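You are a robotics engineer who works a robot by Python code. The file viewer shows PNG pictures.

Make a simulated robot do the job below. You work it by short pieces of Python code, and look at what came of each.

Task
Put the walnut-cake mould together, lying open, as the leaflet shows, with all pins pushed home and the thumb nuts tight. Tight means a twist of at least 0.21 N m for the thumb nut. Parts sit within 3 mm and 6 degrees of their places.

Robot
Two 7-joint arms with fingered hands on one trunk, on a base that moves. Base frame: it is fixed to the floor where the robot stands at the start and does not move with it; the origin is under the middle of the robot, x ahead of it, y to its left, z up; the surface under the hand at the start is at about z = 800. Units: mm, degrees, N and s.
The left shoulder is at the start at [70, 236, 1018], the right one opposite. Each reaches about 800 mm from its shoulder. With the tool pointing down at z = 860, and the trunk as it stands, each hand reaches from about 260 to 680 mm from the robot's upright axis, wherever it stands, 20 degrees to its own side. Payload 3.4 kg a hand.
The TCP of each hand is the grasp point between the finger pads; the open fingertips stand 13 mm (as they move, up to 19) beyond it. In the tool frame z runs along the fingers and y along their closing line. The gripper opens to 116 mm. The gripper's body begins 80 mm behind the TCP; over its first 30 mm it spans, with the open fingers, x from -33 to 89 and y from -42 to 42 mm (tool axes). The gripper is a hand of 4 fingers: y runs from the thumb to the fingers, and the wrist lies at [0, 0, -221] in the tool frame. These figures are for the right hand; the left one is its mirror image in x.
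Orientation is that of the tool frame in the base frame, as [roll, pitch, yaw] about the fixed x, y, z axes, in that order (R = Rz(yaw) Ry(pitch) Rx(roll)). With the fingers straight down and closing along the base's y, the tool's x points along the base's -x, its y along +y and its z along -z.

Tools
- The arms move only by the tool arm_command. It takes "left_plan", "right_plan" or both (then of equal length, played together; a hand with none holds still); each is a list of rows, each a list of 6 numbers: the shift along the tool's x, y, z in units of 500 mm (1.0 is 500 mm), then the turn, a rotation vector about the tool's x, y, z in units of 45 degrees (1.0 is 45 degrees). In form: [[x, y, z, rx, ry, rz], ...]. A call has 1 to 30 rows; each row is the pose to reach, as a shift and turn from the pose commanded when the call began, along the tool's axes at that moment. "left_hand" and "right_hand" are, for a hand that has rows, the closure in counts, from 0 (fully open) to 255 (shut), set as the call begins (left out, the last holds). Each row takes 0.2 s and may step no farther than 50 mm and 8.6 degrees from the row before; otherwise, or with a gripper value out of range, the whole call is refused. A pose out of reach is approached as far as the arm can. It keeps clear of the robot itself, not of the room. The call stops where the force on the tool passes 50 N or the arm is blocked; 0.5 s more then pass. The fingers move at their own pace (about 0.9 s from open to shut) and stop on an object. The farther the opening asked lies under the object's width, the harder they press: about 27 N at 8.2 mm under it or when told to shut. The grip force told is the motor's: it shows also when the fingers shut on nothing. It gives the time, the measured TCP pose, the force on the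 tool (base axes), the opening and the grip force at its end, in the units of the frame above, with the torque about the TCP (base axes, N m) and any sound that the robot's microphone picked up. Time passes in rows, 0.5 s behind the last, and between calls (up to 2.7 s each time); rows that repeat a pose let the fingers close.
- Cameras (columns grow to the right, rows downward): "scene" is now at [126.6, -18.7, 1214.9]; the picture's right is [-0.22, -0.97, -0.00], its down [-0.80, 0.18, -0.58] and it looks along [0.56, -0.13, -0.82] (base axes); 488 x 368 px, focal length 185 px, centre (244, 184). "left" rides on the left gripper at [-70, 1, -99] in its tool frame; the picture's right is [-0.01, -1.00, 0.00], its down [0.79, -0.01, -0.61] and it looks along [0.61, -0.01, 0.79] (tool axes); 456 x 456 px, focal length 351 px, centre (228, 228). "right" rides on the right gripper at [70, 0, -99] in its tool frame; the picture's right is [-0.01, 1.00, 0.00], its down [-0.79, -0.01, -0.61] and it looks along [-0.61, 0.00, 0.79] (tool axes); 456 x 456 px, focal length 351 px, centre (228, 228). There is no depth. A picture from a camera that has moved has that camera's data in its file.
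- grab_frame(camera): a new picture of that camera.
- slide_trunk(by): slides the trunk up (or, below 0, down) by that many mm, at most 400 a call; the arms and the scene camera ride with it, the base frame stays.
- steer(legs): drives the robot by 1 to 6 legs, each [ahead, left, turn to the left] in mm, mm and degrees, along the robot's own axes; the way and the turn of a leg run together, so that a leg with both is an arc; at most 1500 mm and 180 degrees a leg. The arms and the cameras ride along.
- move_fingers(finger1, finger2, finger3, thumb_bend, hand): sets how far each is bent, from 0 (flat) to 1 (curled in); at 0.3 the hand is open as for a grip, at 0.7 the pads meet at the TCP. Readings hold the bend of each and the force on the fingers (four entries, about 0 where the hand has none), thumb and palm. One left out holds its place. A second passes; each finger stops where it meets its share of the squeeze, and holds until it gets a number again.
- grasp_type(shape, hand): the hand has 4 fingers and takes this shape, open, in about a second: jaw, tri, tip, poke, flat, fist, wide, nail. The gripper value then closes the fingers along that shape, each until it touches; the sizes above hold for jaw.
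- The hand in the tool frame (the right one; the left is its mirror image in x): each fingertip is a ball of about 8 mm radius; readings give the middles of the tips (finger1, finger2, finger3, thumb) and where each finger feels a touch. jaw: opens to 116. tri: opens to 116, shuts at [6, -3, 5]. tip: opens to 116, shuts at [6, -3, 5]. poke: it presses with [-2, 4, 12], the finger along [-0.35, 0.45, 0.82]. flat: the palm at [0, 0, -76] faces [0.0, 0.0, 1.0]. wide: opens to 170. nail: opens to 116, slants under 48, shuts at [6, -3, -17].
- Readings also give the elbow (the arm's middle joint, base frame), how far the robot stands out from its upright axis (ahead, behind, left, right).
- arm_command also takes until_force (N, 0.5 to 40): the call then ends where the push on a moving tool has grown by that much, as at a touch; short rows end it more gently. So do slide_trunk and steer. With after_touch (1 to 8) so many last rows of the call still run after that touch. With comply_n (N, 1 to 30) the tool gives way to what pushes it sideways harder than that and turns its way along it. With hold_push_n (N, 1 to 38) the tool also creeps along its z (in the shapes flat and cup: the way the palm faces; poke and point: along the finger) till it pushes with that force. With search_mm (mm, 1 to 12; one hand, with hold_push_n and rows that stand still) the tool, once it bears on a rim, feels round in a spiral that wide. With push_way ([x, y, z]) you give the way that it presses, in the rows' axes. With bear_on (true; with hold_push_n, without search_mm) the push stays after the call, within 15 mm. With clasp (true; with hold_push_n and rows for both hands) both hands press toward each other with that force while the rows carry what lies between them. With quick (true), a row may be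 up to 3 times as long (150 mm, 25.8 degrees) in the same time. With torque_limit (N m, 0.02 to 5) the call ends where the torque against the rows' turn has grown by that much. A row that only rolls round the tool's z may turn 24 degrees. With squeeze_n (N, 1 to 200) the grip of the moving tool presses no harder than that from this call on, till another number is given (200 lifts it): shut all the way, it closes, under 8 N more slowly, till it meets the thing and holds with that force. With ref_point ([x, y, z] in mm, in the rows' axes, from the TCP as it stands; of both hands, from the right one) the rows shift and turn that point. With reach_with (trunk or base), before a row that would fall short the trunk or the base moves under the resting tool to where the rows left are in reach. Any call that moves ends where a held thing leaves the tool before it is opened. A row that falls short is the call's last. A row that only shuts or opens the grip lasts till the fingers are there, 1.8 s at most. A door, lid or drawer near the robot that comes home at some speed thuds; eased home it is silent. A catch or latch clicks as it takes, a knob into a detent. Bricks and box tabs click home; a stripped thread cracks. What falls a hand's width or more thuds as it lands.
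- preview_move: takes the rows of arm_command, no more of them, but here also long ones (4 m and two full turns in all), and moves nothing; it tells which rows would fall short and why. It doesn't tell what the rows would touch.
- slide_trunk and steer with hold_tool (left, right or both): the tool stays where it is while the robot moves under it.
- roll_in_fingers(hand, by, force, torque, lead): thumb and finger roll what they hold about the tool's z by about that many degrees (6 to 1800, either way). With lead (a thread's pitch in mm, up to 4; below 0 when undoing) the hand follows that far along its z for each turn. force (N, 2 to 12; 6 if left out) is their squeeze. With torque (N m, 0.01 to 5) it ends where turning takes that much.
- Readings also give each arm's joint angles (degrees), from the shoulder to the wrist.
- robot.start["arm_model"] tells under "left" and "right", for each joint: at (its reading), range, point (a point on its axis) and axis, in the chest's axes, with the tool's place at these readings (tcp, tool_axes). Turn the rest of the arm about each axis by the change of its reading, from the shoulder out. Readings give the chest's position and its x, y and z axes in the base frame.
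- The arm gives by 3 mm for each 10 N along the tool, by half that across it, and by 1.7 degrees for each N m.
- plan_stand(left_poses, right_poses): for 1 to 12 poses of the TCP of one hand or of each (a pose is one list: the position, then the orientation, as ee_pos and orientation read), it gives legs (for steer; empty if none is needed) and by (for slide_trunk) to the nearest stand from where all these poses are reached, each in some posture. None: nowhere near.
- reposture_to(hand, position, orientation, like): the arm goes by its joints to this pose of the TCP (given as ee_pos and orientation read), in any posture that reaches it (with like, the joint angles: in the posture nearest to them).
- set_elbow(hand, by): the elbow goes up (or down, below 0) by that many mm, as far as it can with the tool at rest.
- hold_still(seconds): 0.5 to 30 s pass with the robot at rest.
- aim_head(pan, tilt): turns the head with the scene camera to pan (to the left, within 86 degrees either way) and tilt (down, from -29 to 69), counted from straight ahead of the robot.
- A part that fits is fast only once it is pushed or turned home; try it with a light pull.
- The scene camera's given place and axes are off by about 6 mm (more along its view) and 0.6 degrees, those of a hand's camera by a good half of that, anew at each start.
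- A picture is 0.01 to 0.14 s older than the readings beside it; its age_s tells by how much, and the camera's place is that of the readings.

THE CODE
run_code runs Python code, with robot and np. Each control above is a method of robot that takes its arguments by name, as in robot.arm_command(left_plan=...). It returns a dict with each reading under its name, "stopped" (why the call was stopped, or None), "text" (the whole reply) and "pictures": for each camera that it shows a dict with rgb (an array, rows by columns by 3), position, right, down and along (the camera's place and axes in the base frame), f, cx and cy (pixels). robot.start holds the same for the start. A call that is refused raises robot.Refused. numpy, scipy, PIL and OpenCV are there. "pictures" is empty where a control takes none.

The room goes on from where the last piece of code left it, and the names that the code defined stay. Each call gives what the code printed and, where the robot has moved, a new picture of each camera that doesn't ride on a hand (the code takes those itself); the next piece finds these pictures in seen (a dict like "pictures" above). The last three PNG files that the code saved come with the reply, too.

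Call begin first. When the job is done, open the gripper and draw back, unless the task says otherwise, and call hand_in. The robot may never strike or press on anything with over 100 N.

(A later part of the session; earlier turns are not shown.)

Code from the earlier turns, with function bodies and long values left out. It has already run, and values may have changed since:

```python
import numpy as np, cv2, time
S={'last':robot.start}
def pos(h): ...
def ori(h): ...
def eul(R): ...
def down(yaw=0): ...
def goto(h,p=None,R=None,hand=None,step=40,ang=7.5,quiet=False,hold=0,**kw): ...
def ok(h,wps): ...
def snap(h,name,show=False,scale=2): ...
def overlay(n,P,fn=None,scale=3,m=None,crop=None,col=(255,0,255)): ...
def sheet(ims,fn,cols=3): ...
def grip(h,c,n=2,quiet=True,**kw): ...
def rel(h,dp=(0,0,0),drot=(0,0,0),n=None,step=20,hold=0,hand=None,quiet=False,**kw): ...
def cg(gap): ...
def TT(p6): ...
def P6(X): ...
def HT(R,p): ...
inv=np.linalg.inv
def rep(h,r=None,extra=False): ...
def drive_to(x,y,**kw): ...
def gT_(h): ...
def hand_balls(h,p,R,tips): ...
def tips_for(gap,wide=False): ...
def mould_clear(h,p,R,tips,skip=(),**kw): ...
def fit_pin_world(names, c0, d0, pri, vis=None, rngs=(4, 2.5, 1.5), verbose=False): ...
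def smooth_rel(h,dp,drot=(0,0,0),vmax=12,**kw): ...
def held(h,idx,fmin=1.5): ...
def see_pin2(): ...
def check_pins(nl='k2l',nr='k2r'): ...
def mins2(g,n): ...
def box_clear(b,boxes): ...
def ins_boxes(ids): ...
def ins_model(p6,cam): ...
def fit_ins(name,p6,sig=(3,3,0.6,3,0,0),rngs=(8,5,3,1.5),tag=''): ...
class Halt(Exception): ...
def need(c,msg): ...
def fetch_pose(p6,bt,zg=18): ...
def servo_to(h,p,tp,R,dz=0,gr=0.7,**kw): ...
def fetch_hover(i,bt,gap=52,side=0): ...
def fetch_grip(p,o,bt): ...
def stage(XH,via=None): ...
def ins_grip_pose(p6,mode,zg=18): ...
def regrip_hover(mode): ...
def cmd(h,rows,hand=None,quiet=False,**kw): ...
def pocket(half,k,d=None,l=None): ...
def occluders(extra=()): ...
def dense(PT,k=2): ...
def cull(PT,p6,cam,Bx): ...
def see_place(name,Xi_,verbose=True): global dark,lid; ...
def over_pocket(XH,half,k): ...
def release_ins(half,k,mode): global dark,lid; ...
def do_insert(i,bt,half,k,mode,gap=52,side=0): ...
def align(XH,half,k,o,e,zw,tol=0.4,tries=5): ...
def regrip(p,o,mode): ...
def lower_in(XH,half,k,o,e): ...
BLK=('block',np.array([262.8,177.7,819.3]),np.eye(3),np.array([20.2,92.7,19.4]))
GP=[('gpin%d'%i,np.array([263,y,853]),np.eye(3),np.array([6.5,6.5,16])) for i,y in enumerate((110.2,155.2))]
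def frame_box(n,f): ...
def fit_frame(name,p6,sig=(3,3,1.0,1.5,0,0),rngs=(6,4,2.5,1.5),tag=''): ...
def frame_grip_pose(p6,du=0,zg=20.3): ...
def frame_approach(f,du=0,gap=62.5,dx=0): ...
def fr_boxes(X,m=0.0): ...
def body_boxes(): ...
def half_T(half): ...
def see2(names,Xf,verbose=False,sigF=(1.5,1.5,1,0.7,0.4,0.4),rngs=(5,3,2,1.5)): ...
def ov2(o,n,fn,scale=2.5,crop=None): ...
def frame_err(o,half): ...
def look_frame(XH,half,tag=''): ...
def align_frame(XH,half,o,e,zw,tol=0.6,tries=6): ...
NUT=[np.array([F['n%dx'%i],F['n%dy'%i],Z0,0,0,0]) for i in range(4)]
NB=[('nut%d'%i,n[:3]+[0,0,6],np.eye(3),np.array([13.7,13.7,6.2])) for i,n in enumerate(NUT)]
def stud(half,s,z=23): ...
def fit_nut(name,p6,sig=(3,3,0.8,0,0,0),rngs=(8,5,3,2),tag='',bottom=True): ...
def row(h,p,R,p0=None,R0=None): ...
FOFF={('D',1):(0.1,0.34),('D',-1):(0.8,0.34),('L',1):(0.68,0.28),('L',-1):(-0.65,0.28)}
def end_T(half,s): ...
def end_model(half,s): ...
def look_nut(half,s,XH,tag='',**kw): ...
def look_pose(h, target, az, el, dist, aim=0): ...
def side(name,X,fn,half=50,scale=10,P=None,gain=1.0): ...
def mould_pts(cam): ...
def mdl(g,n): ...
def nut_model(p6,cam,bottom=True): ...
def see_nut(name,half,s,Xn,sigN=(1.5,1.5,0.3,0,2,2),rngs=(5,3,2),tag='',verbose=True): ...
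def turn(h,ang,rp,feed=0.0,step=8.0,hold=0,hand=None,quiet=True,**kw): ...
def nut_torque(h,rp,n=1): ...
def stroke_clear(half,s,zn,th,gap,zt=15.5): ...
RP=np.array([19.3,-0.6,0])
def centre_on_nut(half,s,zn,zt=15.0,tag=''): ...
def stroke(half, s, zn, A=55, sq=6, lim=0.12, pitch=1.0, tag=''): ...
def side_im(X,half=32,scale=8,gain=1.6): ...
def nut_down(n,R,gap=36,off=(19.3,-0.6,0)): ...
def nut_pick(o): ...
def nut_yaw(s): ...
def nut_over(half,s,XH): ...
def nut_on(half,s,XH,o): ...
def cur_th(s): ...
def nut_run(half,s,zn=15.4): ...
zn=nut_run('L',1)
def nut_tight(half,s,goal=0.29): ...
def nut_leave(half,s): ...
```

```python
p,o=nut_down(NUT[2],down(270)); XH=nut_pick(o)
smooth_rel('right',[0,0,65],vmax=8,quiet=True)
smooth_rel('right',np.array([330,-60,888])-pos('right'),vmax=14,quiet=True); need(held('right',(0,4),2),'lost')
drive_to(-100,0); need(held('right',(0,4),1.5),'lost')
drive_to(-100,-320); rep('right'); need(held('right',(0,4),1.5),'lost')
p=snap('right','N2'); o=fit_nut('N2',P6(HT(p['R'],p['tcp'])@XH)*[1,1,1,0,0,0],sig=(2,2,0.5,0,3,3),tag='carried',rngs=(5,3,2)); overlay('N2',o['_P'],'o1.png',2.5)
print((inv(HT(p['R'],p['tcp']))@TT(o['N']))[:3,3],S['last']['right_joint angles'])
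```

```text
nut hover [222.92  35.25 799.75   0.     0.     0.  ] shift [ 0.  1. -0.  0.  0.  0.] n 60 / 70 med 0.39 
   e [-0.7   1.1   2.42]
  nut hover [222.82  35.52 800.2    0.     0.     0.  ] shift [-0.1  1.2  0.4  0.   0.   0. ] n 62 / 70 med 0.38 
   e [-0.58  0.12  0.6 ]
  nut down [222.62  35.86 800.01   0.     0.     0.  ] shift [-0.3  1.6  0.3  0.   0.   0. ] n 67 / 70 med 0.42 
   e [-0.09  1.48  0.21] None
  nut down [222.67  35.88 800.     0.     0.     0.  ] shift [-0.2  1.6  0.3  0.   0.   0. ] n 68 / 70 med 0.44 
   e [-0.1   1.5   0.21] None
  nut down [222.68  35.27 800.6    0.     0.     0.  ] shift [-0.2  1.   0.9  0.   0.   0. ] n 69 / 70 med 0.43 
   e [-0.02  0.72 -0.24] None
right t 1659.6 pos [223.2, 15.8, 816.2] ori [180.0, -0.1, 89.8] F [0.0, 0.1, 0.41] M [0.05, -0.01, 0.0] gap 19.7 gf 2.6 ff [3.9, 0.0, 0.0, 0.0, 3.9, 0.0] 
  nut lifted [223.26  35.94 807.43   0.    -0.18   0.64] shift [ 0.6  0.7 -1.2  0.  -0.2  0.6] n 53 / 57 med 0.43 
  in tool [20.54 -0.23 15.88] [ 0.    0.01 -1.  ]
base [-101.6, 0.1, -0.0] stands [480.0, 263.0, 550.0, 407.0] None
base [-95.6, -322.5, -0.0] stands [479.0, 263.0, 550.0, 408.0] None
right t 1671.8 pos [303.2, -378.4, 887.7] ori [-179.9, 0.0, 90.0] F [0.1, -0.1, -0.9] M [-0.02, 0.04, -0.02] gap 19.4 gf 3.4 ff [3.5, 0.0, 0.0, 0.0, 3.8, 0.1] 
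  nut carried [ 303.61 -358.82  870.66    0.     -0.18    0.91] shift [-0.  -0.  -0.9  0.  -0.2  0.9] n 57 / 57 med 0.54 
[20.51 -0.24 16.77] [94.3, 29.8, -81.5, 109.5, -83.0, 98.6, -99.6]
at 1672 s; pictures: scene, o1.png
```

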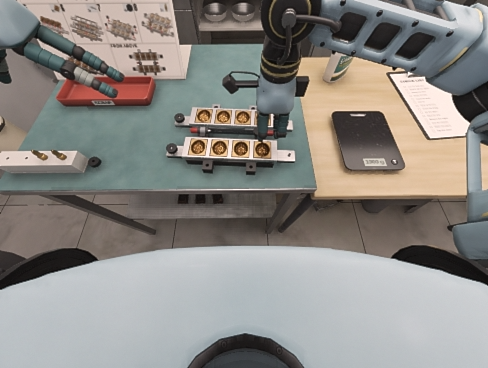

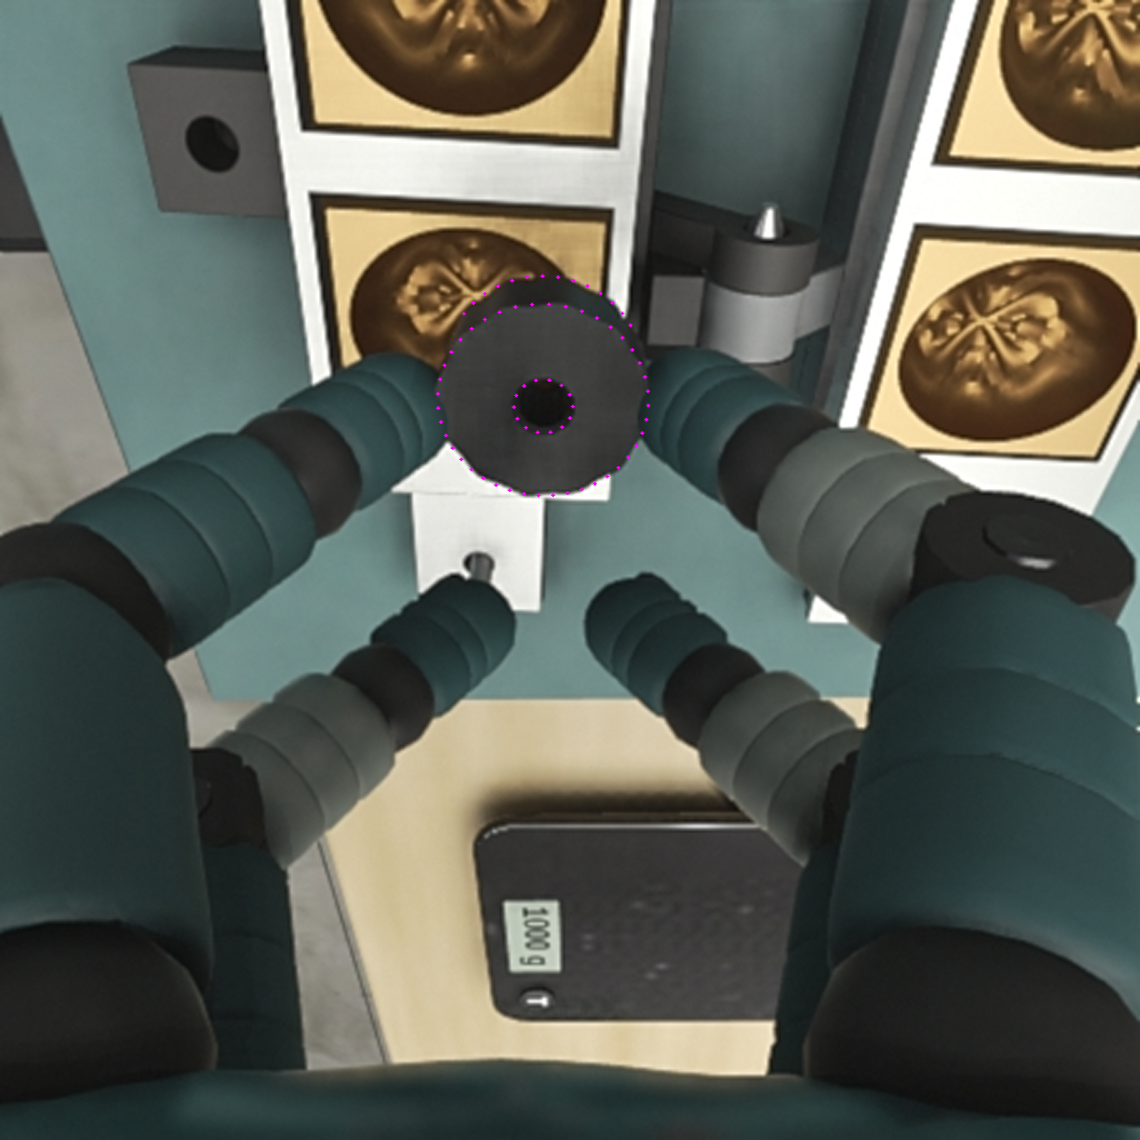

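```python
XH=inv(HT(p['R'],p['tcp']))@TT(o['N'])
o=nut_over('D',-1,XH); p,o=nut_on('D',-1,XH,o); rep('right'); print(cur_th(-1),S['last']['right_joint angles'])
```

```text
nut high vs stud [ 2.07 -1.12 59.19] head [ 2.15 -1.01] tilt [-0.67  0.52] E shift [-1.6  0.5  0.2 -0. ] n 123 med 0.23
  nut near vs stud [ 1.24 -0.78 25.37] head [ 1.32 -0.69] tilt [-0.57  0.54] E shift [-1.6  1.1  0.4 -0.2] n 107 med 0.27
  nut near vs stud [-0.03 -0.26 25.87] head [ 0.06 -0.18] tilt [-0.53  0.62] E shift [-2.2 -0.2 -0.  -0.2] n 110 med 0.29
  nut down STOP vs stud [ 0.41 -0.07 22.41] head [ 0.45 -0.29] tilt [1.4  0.25] E shift [-2.2  0.5 -1.  -0.2] n 108 med 0.27
     F [0.71, 0.5, -0.3]
  nut down STOP vs stud [-0.07 -0.   22.82] head [-0.41 -0.02] tilt [ 0.11 -2.15] E shift [-1.9  0.5 -0.6 -0.3] n 107 med 0.23
     F [0.49, 0.02, -0.18]
  nut down STOP vs stud [ 0.44 -0.05 22.2 ] head [ 0.04 -0.01] tilt [-0.23 -2.55] E shift [-2.4  0.6 -0.7 -0.1] n 108 med 0.25
     F [0.69, -0.48, 0.53]
  nut down vs stud [-2.16 -0.17 16.19] head [-2.41  0.32] tilt [-3.13 -1.6 ] E shift [ 0.   0.3 -0.  -0.3] n 73 med 0.42
     F [1.37, -0.47, 0.19]
  nut down vs stud [ 1.52  0.01 15.65] head [1.54 0.15] tilt [-0.85  0.12] E shift [-2.   0.7  0.3 -0.2] n 106 med 0.31
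     F [-0.41, 0.52, -1.0]
right t 1690.5 pos [281.4, -461.2, 833.3] ori [179.8, -0.2, 86.9] F [-0.41, 0.52, -1.0] M [0.02, 0.04, -0.01] gap 19.3 gf 2.7 ff [3.2, 0.0, 0.0, 0.0, 3.9, 0.0] 
-0.07599012077577072 [86.8, 49.2, -83.4, 124.2, -89.6, 94.3, -102.1]
at 1690 s; pictures: scene, o1.png, o2.png
```

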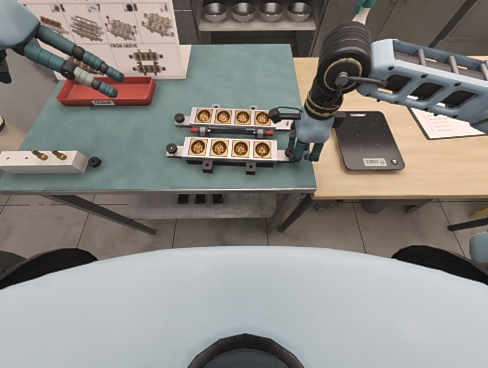

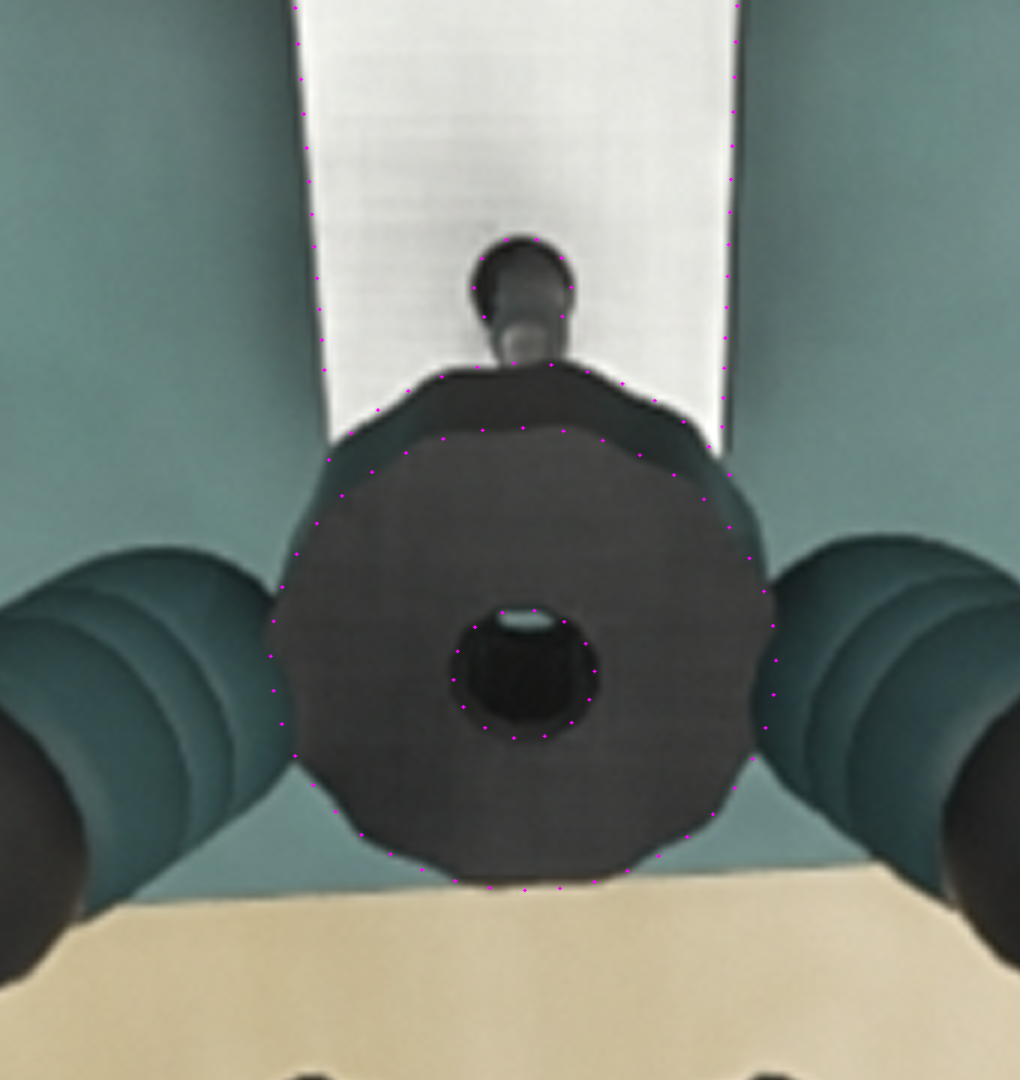

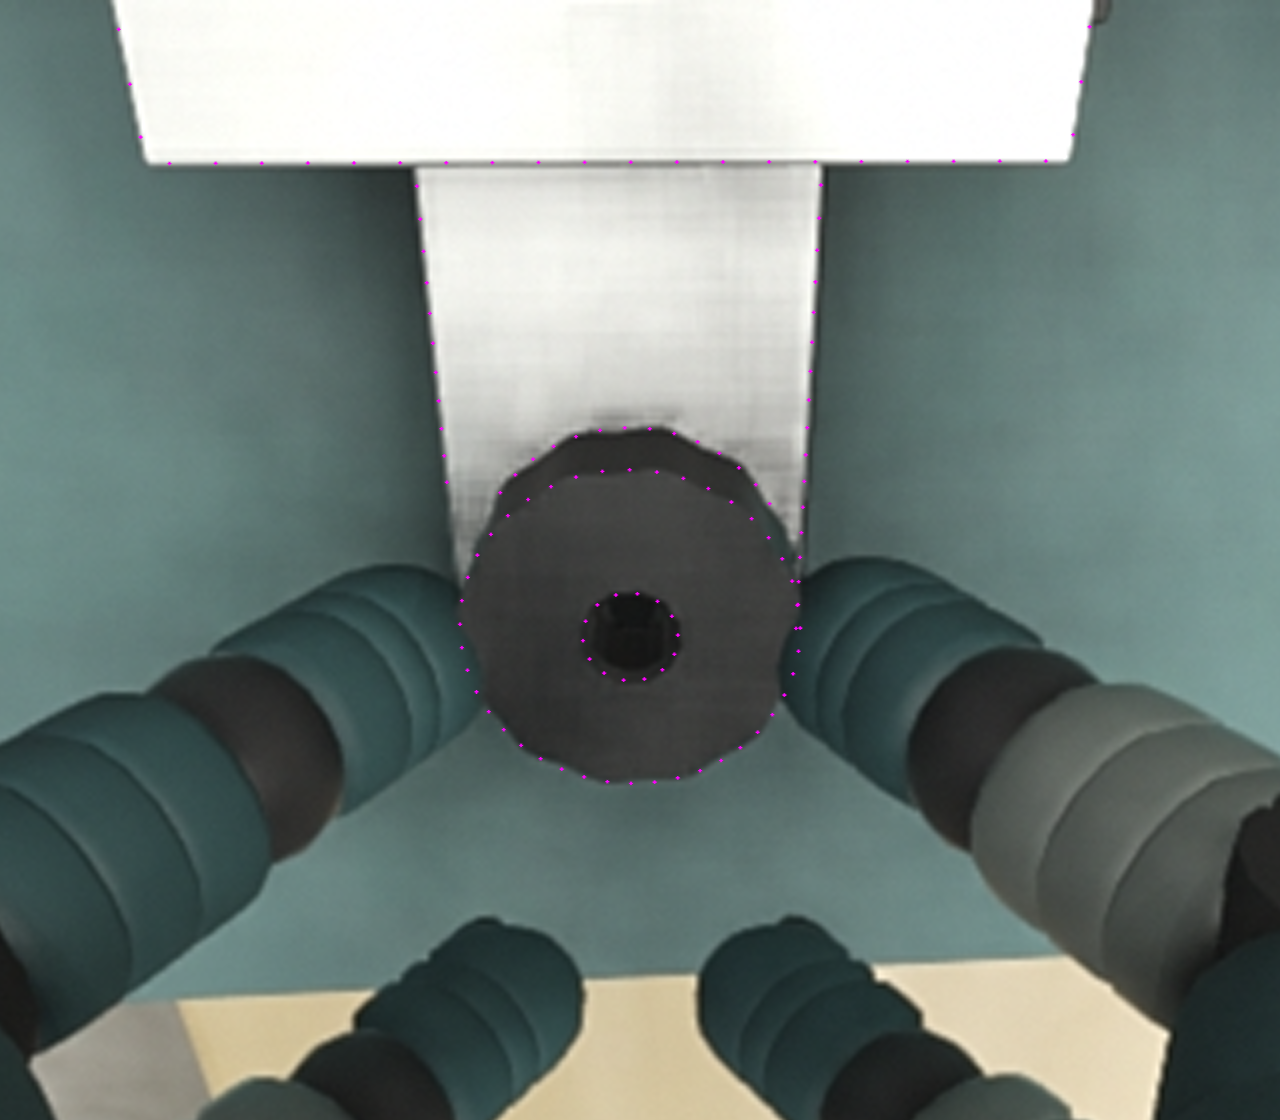

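```python
FOFF[('D',-1)]=(-0.7,0.34); FOFF[('L',-1)]=(-0.75,0.28)
def centre_on_nut(half,s,zn,zt=15.0,tag=''):
    p=snap('right','N3'); o=see_nut('N3',half,s,HT(np.eye(3),stud(half,s,zn)),sigN=(1.5,1.5,1.5,0,0.7,0.7),rngs=(8,5,3,2),verbose=False)
    nt=(inv(HT(p['R'],p['tcp']))@TT(o['N']))[:3,3]; e=nt-[RP[0],RP[1],zt]
    print('  ',tag,'nut z %.2f'%o['d'][2],'off',o['d'][:2].round(1),'tilt',o['N'][4:].round(1),'in tool',nt.round(1),'E',(o['E']-P6(end_T(half,s)))[:4].round(1),'n',o['_n'],'med %.2f'%o['_med'])
    need(o['_n']>60 and o['_med']<0.55 and np.abs(e).max()<4,'nut not where expected')
    return p,o,e
def nut_run(half,s,rp,zn=15.4):
    rel('right',[0,0,-1.0],n=2,until_force=2.5,quiet=True)
    r=turn('right',50,rp,feed=0.15,step=6,torque_limit=0.12); print('  first',nut_torque('right',rp).round(2),r['stopped']); need(not r['stopped'],'torque in the first stroke')
    grip('right',cg(33),3); turn('right',-50-cur_th(s),rp,step=8.5)
    p,o,e=centre_on_nut(half,s,zn,tag='pre'); rel('right',p['R']@(e*0.6),quiet=True)
    for k in range(26):
        o,got,st=stroke(half,s,zn,A=50,sq=7 if zn>12.5 else 9,lim=0.11,tag=str(k)); zn=0.5*zn+0.5*o['d'][2]-got/360
        if st:
            if zn<12.2: return zn
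            raise Halt('torque while still high')
        need(zn>10.0,'no torque though down')
        if k==7: need(zn<14.6,'does not descend')
    raise Halt('too many strokes')
rp=(inv(HT(p['R'],p['tcp']))@TT(o['N']))[:3,3]*[1,1,0]; print(rp)
zn=nut_run('D',-1,rp); print(zn,cur_th(-1),nut_torque('right',RP,3))
snap('right','N3'); overlay('N3',None,'o2.png',4,crop=(60,0,380,280))
```

```text
[21.64  0.03  0.  ]
  first [-0.3  0.1  1.4  0. ] None
   pre nut z 15.57 off [-0.4  0.2] tilt [-0.2  0.2] in tool [22.2 -0.1 14.5] E [-0.5 -0.3 -0.2 -0.2] n 134 med 0.29
   0 nut z 15.89 off [-0.6  0.3] tilt [0.  0.2] in tool [20.6 -0.5 14.8] E [ 0.4  0.3  0.2 -0.2] n 135 med 0.30
      F0 [1.07, -0.66, -0.19] turned 100 end F,T [ 0.8  -1.6   0.8   0.02] ff [7.5, 6.2] 
   1 nut z 15.32 off [-0.4  0.3] tilt [-0.1  0.1] in tool [19.1 -0.8 14.9] E [ 0.4  0.1  0.5 -0.2] n 128 med 0.30
      F0 [-0.31, -0.75, 0.07] turned 100 end F,T [1.9  0.   0.4  0.04] ff [4.1, 3.3] 
   2 nut z 15.23 off [-0.4  0.3] tilt [-0.  -0.5] in tool [18.4 -1.9 15.5] E [-0.1  0.5  0.3 -0.3] n 122 med 0.27
      F0 [-0.23, -0.04, 0.24] turned 100 end F,T [ 1.3   1.6  -0.8   0.05] ff [6.7, 6.8] 
   3 nut z 15.11 off [-0.6  0.3] tilt [-0.1 -0.2] in tool [19.7 -0.7 14.6] E [ 0.6  0.4  0.7 -0.2] n 125 med 0.32
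      F0 [-0.12, -0.21, 0.0] turned 100 end F,T [ 0.5  -1.2   1.    0.01] ff [7.0, 6.6] 
   4 nut z 14.65 off [-0.6  0.4] tilt [-0.1  0.7] in tool [19.1  0.1 13.9] E [-0.   0.6 -0.1 -0.3] n 124 med 0.31
      F0 [-0.32, -0.17, 0.01] turned 100 end F,T [ 2.3  -0.4   0.7   0.02] ff [7.6, 5.6] 
   5 nut z 14.50 off [-0.6  0.4] tilt [-0.2  0.4] in tool [18.7 -1.7 15.2] E [ 0.1  0.8 -0.5 -0.2] n 122 med 0.31
      F0 [0.33, 0.75, -0.17] turned 100 end F,T [1.4  0.1  1.3  0.04] ff [6.6, 6.2] 
   6 nut z 14.02 off [-0.5  0.3] tilt [-0.4  0.5] in tool [19.4 -0.5 15.3] E [ 0.5  0.4 -1.1 -0.2] n 126 med 0.27
      F0 [0.3, 0.11, 0.06] turned 100 end F,T [ 1.6  -0.4   0.5   0.01] ff [7.0, 5.8] 
   7 nut z 13.76 off [-0.5  0.4] tilt [0.2 0.3] in tool [19.4 -0.5 14.7] E [ 0.5 -0.1  0.5 -0.2] n 125 med 0.34
      F0 [-0.87, -0.82, -0.03] turned 100 end F,T [-1.1   2.6  -0.2   0.03] ff [5.3, 7.5] 
   8 nut z 13.65 off [-0.5  0.3] tilt [0.  0.1] in tool [19.6 -0.8 14.5] E [-0.5  0.8 -0.3 -0.2] n 124 med 0.34
      F0 [-0.36, 0.06, -0.34] turned 100 end F,T [ 1.7  -0.7   1.4   0.02] ff [6.4, 5.7] 
   9 nut z 13.55 off [-0.7  0.3] tilt [-0.2  1.1] in tool [19.3 -0.4 14.5] E [-1.  -0.6 -0.3 -0.3] n 123 med 0.30
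      F0 [-0.2, -0.99, 0.52] turned 100 end F,T [ 1.9   2.4  -0.3   0.05] ff [6.1, 7.0] 
   10 nut z 13.08 off [-0.4  0.3] tilt [-0.2 -0. ] in tool [19.1 -1.  15.2] E [-0.   0.1 -0.2 -0.4] n 126 med 0.31
      F0 [0.06, -0.01, 0.22] turned 100 end F,T [1.7  0.1  0.   0.03] ff [7.2, 6.3] 
   11 nut z 12.66 off [-0.4  0.2] tilt [-0.3  0.3] in tool [19.5 -0.1 15.3] E [-0.2  0.3 -0.  -0.2] n 129 med 0.29
      F0 [-0.51, -0.5, -0.09] turned 100 end F,T [-2.2   1.5   1.8   0.05] ff [5.6, 7.3] 
   12 nut z 12.45 off [-0.4  0.3] tilt [-0.1  0.6] in tool [19.  -0.5 15.3] E [-0.4  0.8 -0.4 -0.2] n 124 med 0.31
      F0 [0.01, 0.19, 0.11] turned 100 end F,T [ 2.2   0.8  -0.4   0.04] ff [8.7, 9.1] 
   13 nut z 12.12 off [-0.4  0.2] tilt [0.  0.1] in tool [19.1  0.  15.5] E [ 0.7 -0.4  0.1 -0.3] n 126 med 0.28
      F0 [-0.69, -0.73, 0.01] turned 100 end F,T [0.6  1.7  1.1  0.04] ff [7.6, 8.9] 
   14 nut z 11.92 off [-0.5  0.2] tilt [-0.4  0.6] in tool [18.3 -0.8 15.7] E [ 0.2  0.2 -0.2 -0.2] n 126 med 0.24
      F0 [-0.8, -0.33, 0.61] turned 100 end F,T [-2.1   0.3   0.3   0.04] ff [8.1, 9.4] 
   15 nut z 11.89 off [-0.5  0.2] tilt [-0.7  0.5] in tool [19.8 -0.4 14.9] E [ 0.1 -0.5 -0.6 -0.2] n 124 med 0.32
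right t 1844.5 pos [274.2, -456.7, 825.5] ori [179.8, -0.1, 60.2] F [-1.7, 0.3, 0.9] M [-0.01, 0.02, 0.06] gap 20.0 gf 9.3 ff [8.3, 0.1, 0.1, 0.1, 9.3, 0.0] STOP: stopped in row 11 (right hand): the torque grew by the amount asked; the commanded pose is now the measured one
      F0 [-0.21, -0.89, 0.02] turned 76 end F,T [-1.7   0.3   0.9   0.03] ff [8.3, 9.3] STOP
stopped in row 11 (right hand): the torque grew by the amount asked; the commanded pose is now the measured one
11.54345215592789 26.62400987922419 [-1.49  0.07  0.8   0.08]
at 1847 s; pictures: scene, o2.png
```

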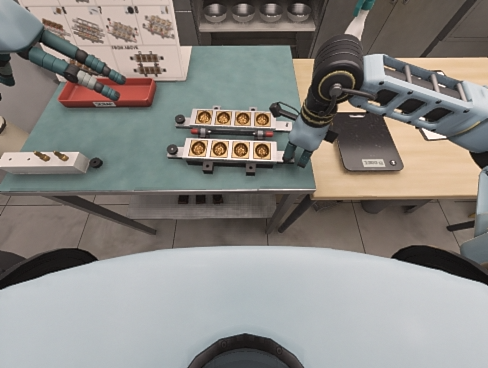

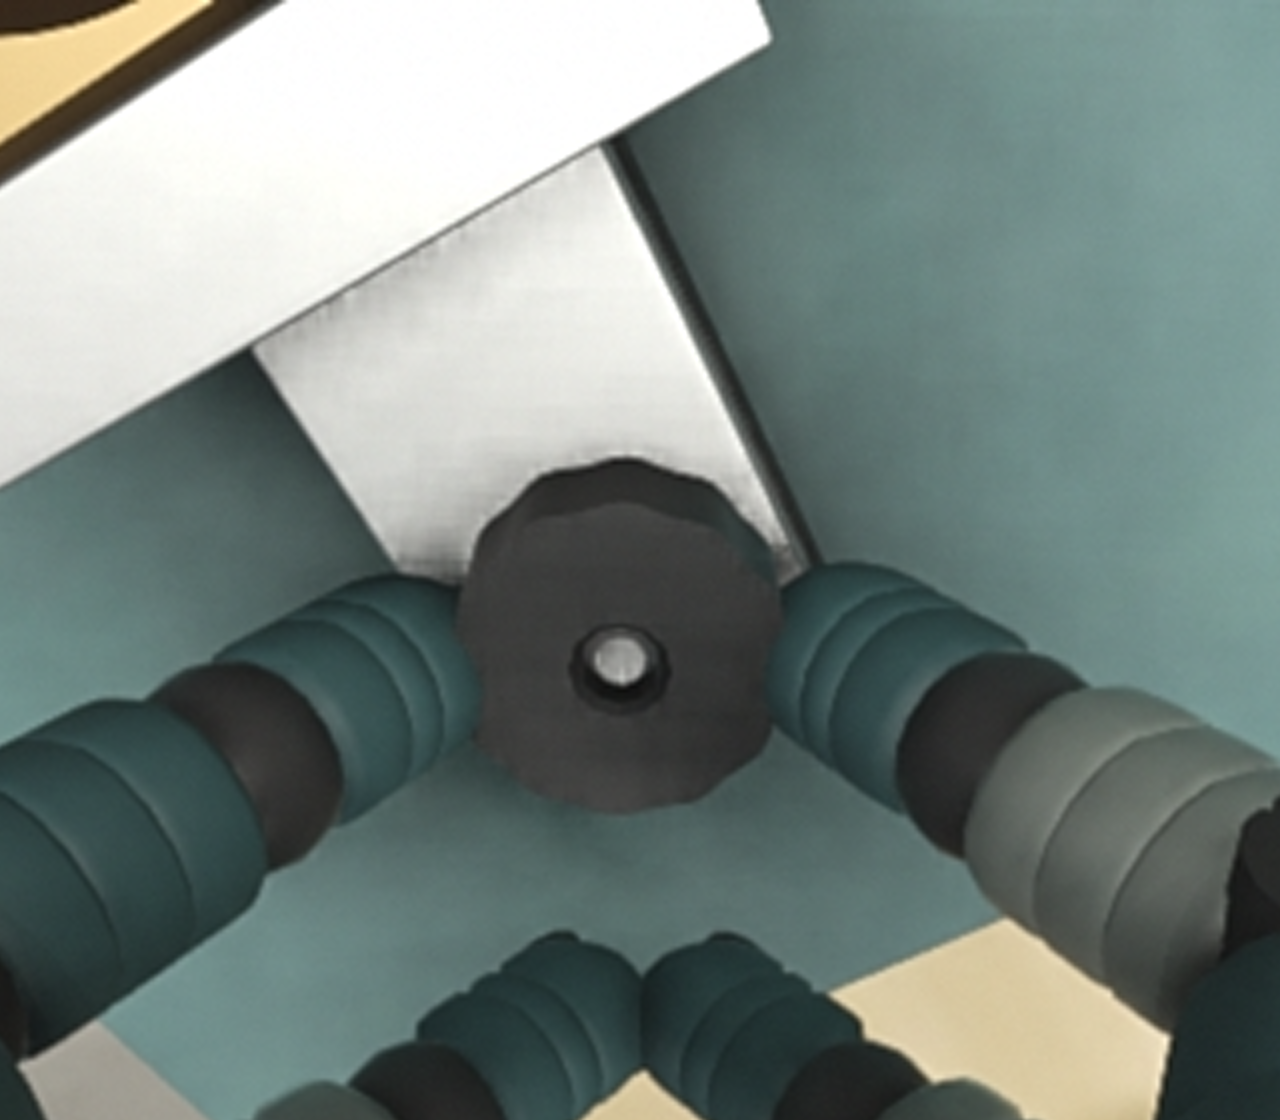

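```python
T=nut_tight('D',-1)
nut_leave('D',-1)
goto('right',[330,-385,915],down(270),quiet=True)
drive_to(-100,0); drive_to(-72,0); print(pos('right'),S['last']['right_joint angles'])
```

```text
regrip nut z 11.65 off [-0.4  0.1] tilt [-0.3  0.5] in tool [19.8 -0.9 14.4] E [-0.5  0.5  0.3 -0.3] n 127 med 0.33
    th -35 F,T [-1.43 -0.21  0.12  0.07] ff [13.4, 15.0] 
    th -25 F,T [-0.42 -0.51  0.09  0.13] ff [14.4, 15.0] 
    th -15 F,T [-2.15 -1.18 -0.11  0.21] ff [14.0, 16.6] 
    th -10 F,T [-0.79 -1.17  0.92  0.2 ] ff [16.2, 16.9] 
    th -4 F,T [ 0.29  1.34 -0.05  0.2 ] ff [16.1, 15.8] 
    th 2 F,T [-0.79  1.15 -0.06  0.22] ff [16.3, 17.0] 
    th 8 F,T [-1.49 -0.93 -0.1   0.25] ff [16.2, 17.6] 
    th 12 F,T [-0.32 -0.65  0.19  0.23] ff [17.2, 17.3] 
    th 18 F,T [-2.05 -0.7  -0.08  0.27] ff [16.7, 18.7] 
    th 22 F,T [-0.49 -1.07  0.27  0.31] ff [17.5, 18.1] 
    check 0.260
    th 26 F,T [-0.1  -0.21  0.16  0.3 ] ff [17.7, 17.8] 
    check 0.309
zero [-0.05 -0.    0.03  0.02]
  nut tight vs stud [ 0.11 -0.08 11.34] head [0.04 0.08] tilt [-0.98 -0.44] E shift [ 0.1  0.  -0.7 -0.1] n 118 med 0.27
base [-104.3, -5.8, 0.2] stands [489.0, 263.0, 553.0, 405.0] None
base [-70.2, -3.1, 0.0] stands [489.0, 263.0, 552.0, 406.0] None
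[356.4 -67.3 917.4] [94.1, 28.9, -78.4, 102.9, -83.4, 102.2, -104.9]
at 1910 s; pictures: scene, o1.png
```

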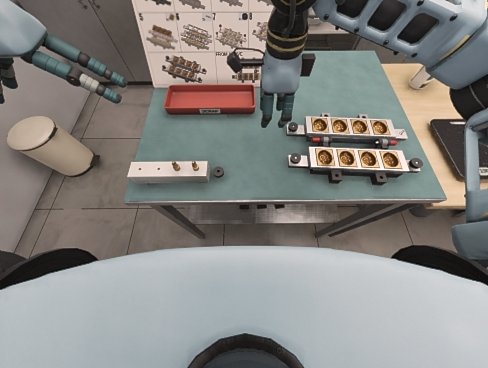

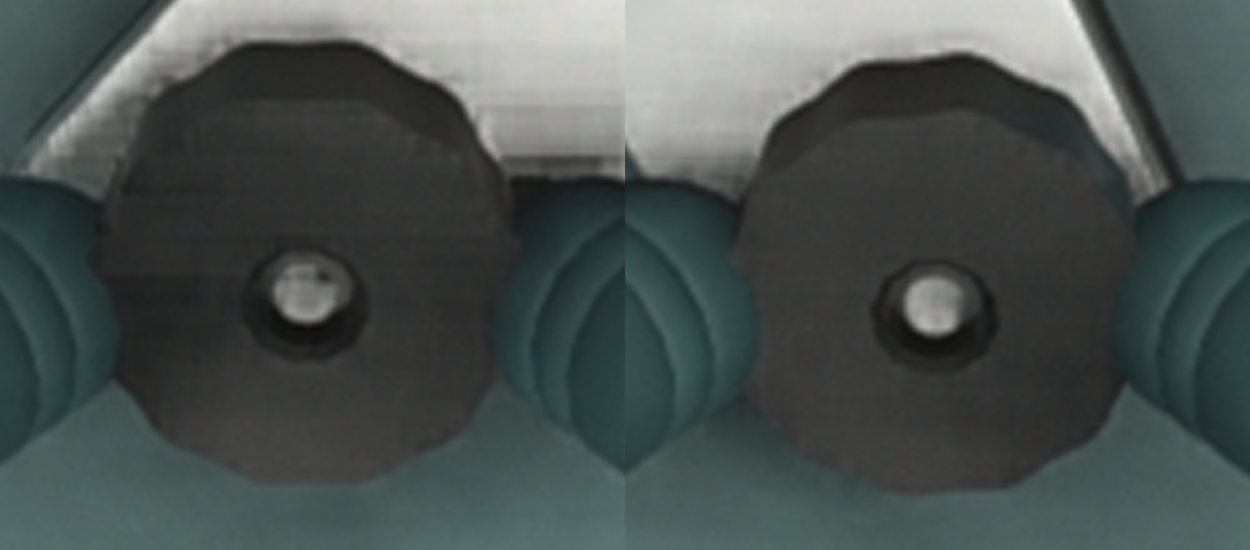

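```python
p,o=nut_down(NUT[0],down(270))
r=rel('right',[0,0,-0.9],n=2,until_force=2,quiet=True)
XH=nut_pick(o)
smooth_rel('right',[0,-10,65],vmax=8,quiet=True)
smooth_rel('right',np.array([370,-60,888])-pos('right'),vmax=14,quiet=True); need(held('right',(0,4),2),'lost')
drive_to(-100,0); need(held('right',(0,4),1.5),'lost')
drive_to(-95,-330); rep('right'); need(held('right',(0,4),1.5),'lost')
p=snap('right','N2'); o=fit_nut('N2',P6(HT(p['R'],p['tcp'])@XH)*[1,1,1,0,0,0],sig=(2,2,0.5,0,3,3),tag='carried',rngs=(5,3,2))
XH=inv(HT(p['R'],p['tcp']))@TT(o['N']); print(XH[:3,3])
o=nut_over('L',-1,XH); p,o=nut_on('L',-1,XH,o); rep('right'); print(cur_th(-1),S['last']['right_joint angles'])
```

```text
nut hover [270.17  61.26 800.26   0.     0.     0.  ] shift [0.4 0.3 0.5 0.  0.  0. ] n 59 / 70 med 0.38 
   e [0.6  1.68 0.93]
  nut hover [269.33  61.81 800.12   0.     0.     0.  ] shift [-0.5  0.8  0.4  0.   0.   0. ] n 53 / 70 med 0.35 
   e [ 0.7  -0.17  0.42]
  nut down [269.37  61.63 800.57   0.     0.     0.  ] shift [-0.4  0.6  0.8  0.   0.   0. ] n 49 / 70 med 0.36 
   e [-0.66 -0.97 -0.94] None
  nut down [269.65  62.06 800.25   0.     0.     0.  ] shift [-0.2  1.1  0.5  0.   0.   0. ] n 56 / 70 med 0.40 
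   e [-0.33  0.23  0.16] None
right t 1923.2 pos [270.0, 43.4, 815.1] ori [-179.9, -0.2, 90.1] F [-0.42, -0.03, 0.39] M [0.05, -0.01, -0.01] gap 20.7 gf 5.6 ff [5.7, 0.0, 0.0, 0.0, 5.9, 0.0] 
  nut lifted [271.1   62.74 809.32   0.     1.89   1.09] shift [1.4 0.7 1.1 0.  1.9 1.1] n 49 / 57 med 0.31 
  in tool [20.86  0.15 12.88] [-0.03  0.02 -1.  ]
base [-96.7, -2.0, 0.1] stands [499.0, 263.0, 552.0, 398.0] None
base [-98.0, -333.0, 0.0] stands [498.0, 263.0, 554.0, 396.0] None
right t 1935.3 pos [342.4, -387.6, 887.9] ori [-179.8, 0.0, 90.0] F [0.0, 0.5, 0.3] M [-0.02, -0.03, 0.02] gap 20.6 gf 6.6 ff [5.7, 0.1, 0.1, 0.1, 5.7, 0.0] 
  nut carried [ 341.28 -369.55  873.47    0.     -0.34    0.83] shift [-0.2 -1.4 -2.   0.  -0.3  0.8] n 53 / 57 med 0.48 
[19.43 -0.01 14.83]
  nut high vs stud [ 1.33 -1.28 57.73] head [ 1.37 -1.21] tilt [-0.39  0.25] E shift [-1.6  0.3  0.1 -0.6] n 123 med 0.27
  nut near vs stud [ 1.43 -1.03 27.53] head [ 1.5  -0.95] tilt [-0.49  0.4 ] E shift [-1.5  0.1 -1.  -0.5] n 105 med 0.30
  nut near vs stud [ 0.58  0.01 27.03] head [0.65 0.09] tilt [-0.47  0.4 ] E shift [-1.3  0.1 -0.5 -0.5] n 104 med 0.29
  nut down vs stud [ 0.6   0.3  22.58] head [0.55 0.39] tilt [-0.54 -0.28] E shift [-1.1  0.3 -0.5 -0.5] n 105 med 0.32
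     F [-0.25, 0.44, -0.34]
  nut down STOP vs stud [ 0.28  0.63 17.63] head [-0.04  0.14] tilt [ 3.17 -2.06] E shift [-1.9  0.6 -0.9 -0.5] n 101 med 0.27
     F [1.14, 0.68, -0.8]
  nut down STOP vs stud [ 0.36  0.41 15.78] head [0.33 0.45] tilt [-0.29 -0.15] E shift [-1.8 -0.3 -0.5 -0.5] n 104 med 0.26
     F [0.5, -1.7, -1.55]
right t 1950.3 pos [386.0, -465.4, 830.8] ori [-179.8, -0.1, 87.2] F [0.5, -1.7, -1.55] M [-0.03, 0.04, 0.03] gap 19.6 gf 5.8 ff [5.6, 0.0, 0.0, 0.0, 5.5, 0.0] 
-0.3759901207757821 [85.7, 37.4, -83.5, 97.2, -92.9, 94.1, -117.6]
at 1950 s; pictures: scene, o1.png, o2.png
```

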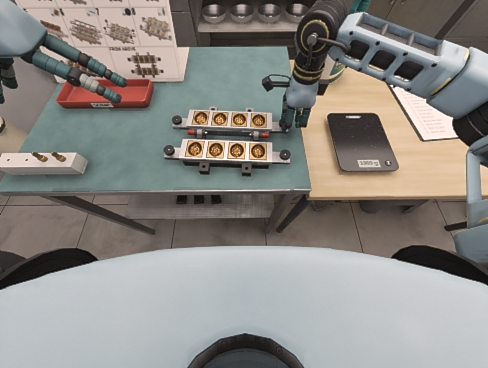

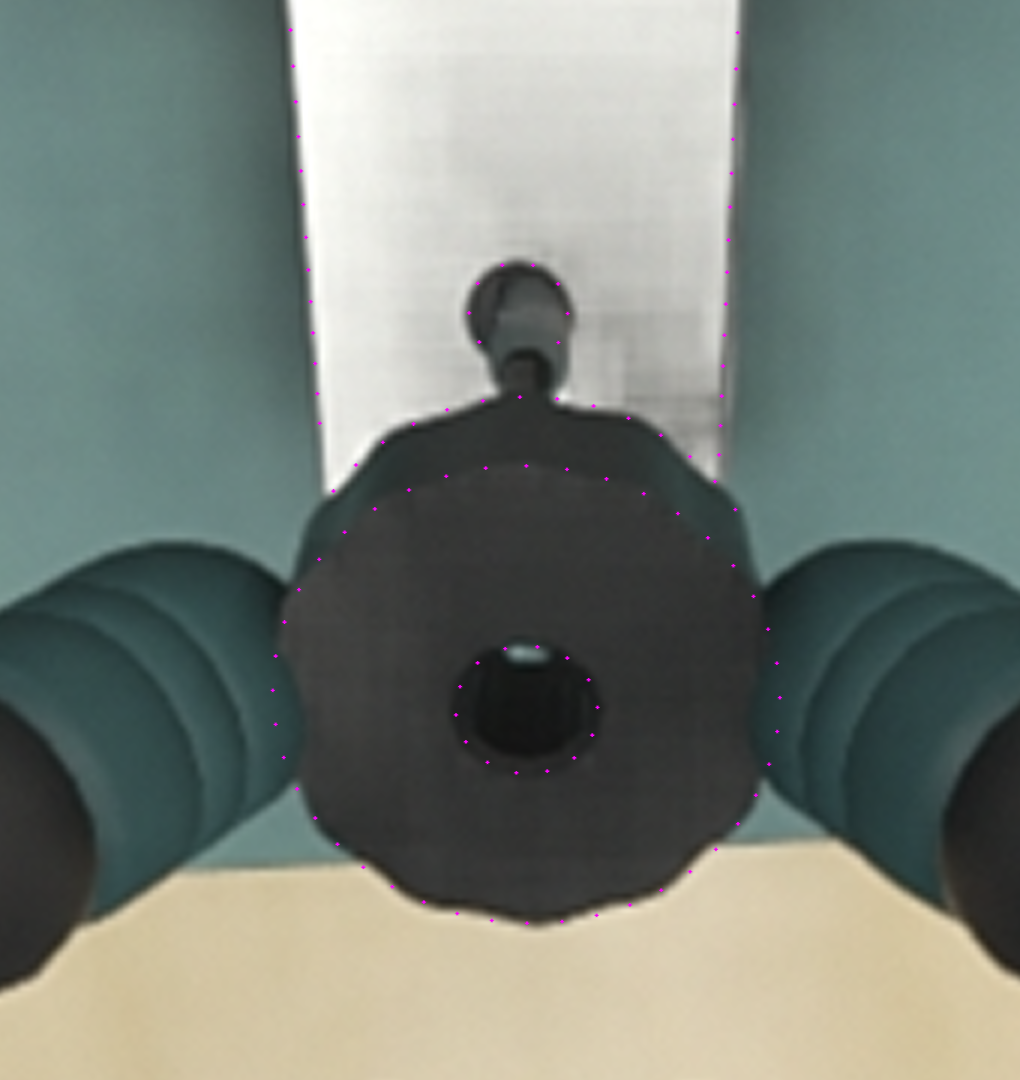

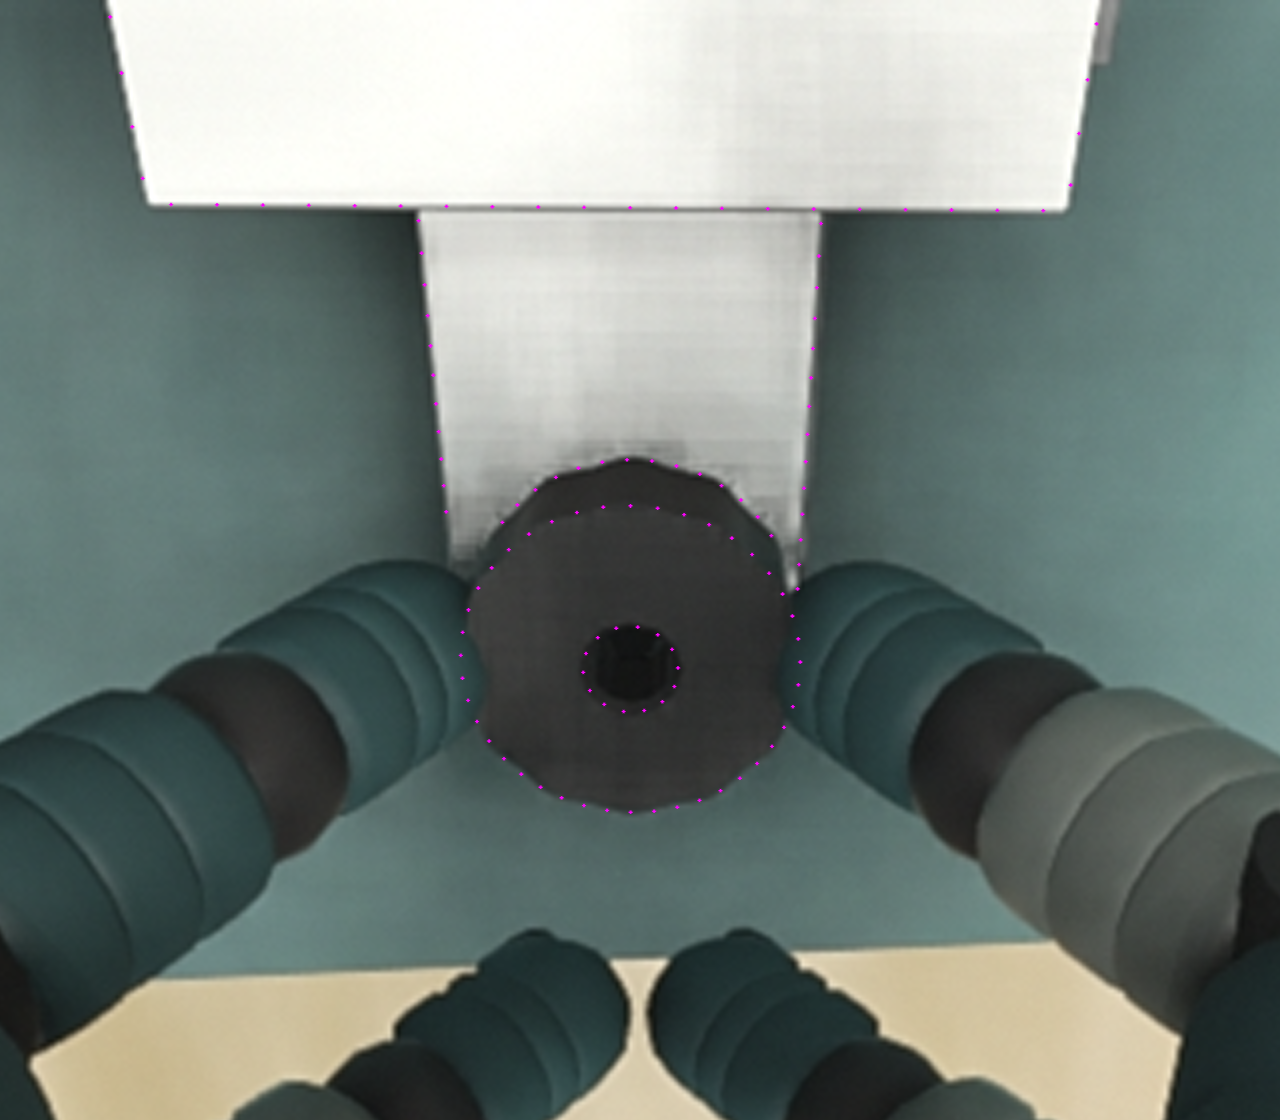

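```python
def nut_run(half,s,rp,zn=15.4,th0=-50):
    A=(50-th0)/2
    rel('right',[0,0,-1.0],n=2,until_force=2.5,quiet=True)
    r=turn('right',50,rp,feed=0.15,step=6,torque_limit=0.12); print('  first',nut_torque('right',rp).round(2),r['stopped']); need(not r['stopped'],'torque in the first stroke')
    grip('right',cg(33),3); turn('right',th0-cur_th(s),rp,step=8.5); print(S['last']['right_joint angles'])
    p,o,e=centre_on_nut(half,s,zn,tag='pre'); rel('right',p['R']@(e*0.6),quiet=True)
    for k in range(28):
        o,got,st=stroke(half,s,zn,A=A,sq=7 if zn>12.5 else 9,lim=0.11,tag=str(k)); zn=0.5*zn+0.5*o['d'][2]-got/360
        if st:
            if zn<12.2: return zn
            raise Halt('torque while still high')
        need(zn>10.0,'no torque though down')
        if k==8: need(zn<14.6,'does not descend')
    raise Halt('too many strokes')
rp=(inv(HT(p['R'],p['tcp']))@TT(o['N']))[:3,3]*[1,1,0]; print(rp)
zn=nut_run('L',-1,rp,th0=-42); print(zn,cur_th(-1),nut_torque('right',RP,3),S['last']['right_joint angles'])
snap('right','N3'); overlay('N3',None,'o2.png',4,crop=(60,0,380,280))
```

```text
[19.65  0.17  0.  ]
  first [ 0.   -0.5   0.8   0.03] None
[85.4, 34.9, -83.3, 92.9, -93.6, 94.4, -161.5]
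   pre nut z 15.63 off [-0.2  0.3] tilt [-0.6  0.5] in tool [20.4  0.  14.2] E [-1.7  0.3 -0.4 -0.5] n 132 med 0.35
   0 nut z 15.89 off [-0.2  0.5] tilt [-0.1 -0. ] in tool [19.3 -0.9 14.3] E [-1.8  0.3 -0.5 -0.6] n 131 med 0.30
      F0 [-0.93, -0.36, 0.51] turned 92 end F,T [ 0.6  -0.9   0.    0.05] ff [6.4, 6.6] 
   1 nut z 15.55 off [-0.2  0.5] tilt [-0.2 -0.2] in tool [19.  -1.1 15.2] E [-1.2  0.4  0.2 -0.6] n 136 med 0.27
      F0 [-0.71, -0.85, -0.11] turned 92 end F,T [ 1.4  3.8  0.4 -0. ] ff [5.9, 7.2] 
   2 nut z 15.13 off [-0.2  0.4] tilt [-0.3  0. ] in tool [19.6 -0.4 14.3] E [-0.7 -0.7  0.3 -0.6] n 135 med 0.26
      F0 [-0.05, 0.75, -0.09] turned 92 end F,T [ 1.1   0.9  -0.5   0.03] ff [8.3, 7.1] 
   3 nut z 14.72 off [-0.1  0.4] tilt [-0.1 -0.1] in tool [18.9 -0.7 15.7] E [-1.5  0.3  0.3 -0.6] n 135 med 0.35
      F0 [-0.57, -1.17, -0.02] turned 92 end F,T [0.6  1.1  0.5  0.02] ff [6.5, 6.3] 
   4 nut z 14.64 off [-0.2  0.5] tilt [ 0.2 -0.2] in tool [18.6 -0.8 15.3] E [-1.8  0.5 -1.2 -0.7] n 132 med 0.30
      F0 [-0.62, -0.01, -0.16] turned 92 end F,T [1.1  1.7  0.3  0.01] ff [7.1, 6.8] 
   5 nut z 14.25 off [-0.1  0.3] tilt [-0.2 -0.3] in tool [19.1 -0.5 15.8] E [-1.9  0.4 -0.3 -0.6] n 131 med 0.30
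      F0 [-0.55, -0.27, 0.49] turned 92 end F,T [2.7  0.1  0.1  0.04] ff [7.5, 5.9] 
   6 nut z 14.00 off [-0.2  0.4] tilt [ 0.1 -0. ] in tool [18.8 -0.7 14.5] E [-1.5  0.  -0.1 -0.6] n 130 med 0.34
      F0 [-0.19, 0.13, -0.25] turned 92 end F,T [ 1.   -0.1  -0.2   0.04] ff [6.8, 6.2] 
   7 nut z 13.75 off [-0.1  0.3] tilt [-0.3 -0.2] in tool [19.4 -0.6 14.9] E [-1.2  0.3 -0.2 -0.6] n 134 med 0.37
      F0 [-0.12, -0.41, 0.14] turned 92 end F,T [ 0.3  -1.6  -0.5   0.04] ff [7.1, 6.2] 
   8 nut z 13.52 off [-0.2  0.3] tilt [-0.5 -0.1] in tool [19.6 -0.7 14.6] E [-1.2 -0.5  0.3 -0.6] n 129 med 0.35
      F0 [0.4, -0.49, 0.3] turned 92 end F,T [ 0.3 -0.5  0.7  0. ] ff [7.3, 6.1] 
   9 nut z 13.39 off [-0.2  0.4] tilt [0.1 0.1] in tool [19.5 -1.5 15.2] E [-1.6  0.3 -0.  -0.6] n 134 med 0.29
      F0 [-0.56, -0.18, 0.0] turned 92 end F,T [ 0.9   1.5  -0.2  -0.01] ff [6.5, 7.0] 
   10 nut z 12.99 off [-0.1  0.3] tilt [-0.2 -0.1] in tool [19.5 -0.  16. ] E [-1.5  0.6 -0.7 -0.6] n 131 med 0.37
      F0 [0.01, -0.19, 0.01] turned 92 end F,T [ 1.4  2.1  1.  -0. ] ff [7.0, 7.8] 
   11 nut z 12.83 off [-0.1  0.4] tilt [ 0.  -0.7] in tool [19.4  0.4 14.6] E [-2.5 -0.1 -1.4 -0.6] n 129 med 0.35
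      F0 [-1.18, -0.9, 0.28] turned 92 end F,T [-0.7   1.4  -0.3   0.01] ff [7.0, 8.3] 
   12 nut z 12.59 off [-0.1  0.4] tilt [-0.1 -0.8] in tool [19.7 -0.8 15. ] E [-1.7  0.8 -0.3 -0.6] n 131 med 0.34
      F0 [-1.25, -0.75, 0.26] turned 92 end F,T [-1.    1.1  -0.1   0.01] ff [6.6, 7.8] 
   13 nut z 12.35 off [-0.1  0.4] tilt [ 0.1 -0.6] in tool [19.4 -0.3 14.7] E [-1.6 -0.2 -0.5 -0.6] n 130 med 0.33
      F0 [0.3, -0.07, 0.08] turned 92 end F,T [-0.2   0.7   0.3   0.01] ff [8.9, 9.5] 
   14 nut z 12.04 off [-0.2  0.3] tilt [-0.5 -0. ] in tool [20.2 -0.1 15.5] E [-1.6  0.1  0.5 -0.6] n 130 med 0.35
      F0 [-0.15, -0.91, 0.08] turned 92 end F,T [-0.1  -2.2  -0.4   0.03] ff [9.8, 8.4] 
   15 nut z 12.08 off [-0.2  0.4] tilt [ 0.2 -0. ] in tool [19.8 -1.4 14.9] E [-1.5  0.6 -0.2 -0.6] n 127 med 0.30
right t 2100.7 pos [371.8, -456.9, 825.6] ori [180.0, 0.0, 37.9] F [1.5, 1.1, 0.4] M [0.0, -0.01, 0.11] gap 19.9 gf 8.9 ff [9.7, 0.0, 0.1, 0.0, 9.0, 0.2] STOP: stopped in row 12 (right hand): the torque grew by the amount asked; the commanded pose is now the measured one
      F0 [-0.79, -0.47, -0.13] turned 91 end F,T [1.5  1.1  0.4  0.11] ff [9.7, 9.0] STOP
stopped in row 12 (right hand): the torque grew by the amount asked; the commanded pose is now the measured one
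11.688525888406495 48.9240098792242 [1.23 0.51 0.04 0.15] [79.4, 36.8, -76.7, 100.5, -97.2, 98.2, -65.9]
at 2103 s; pictures: scene, o2.png
```

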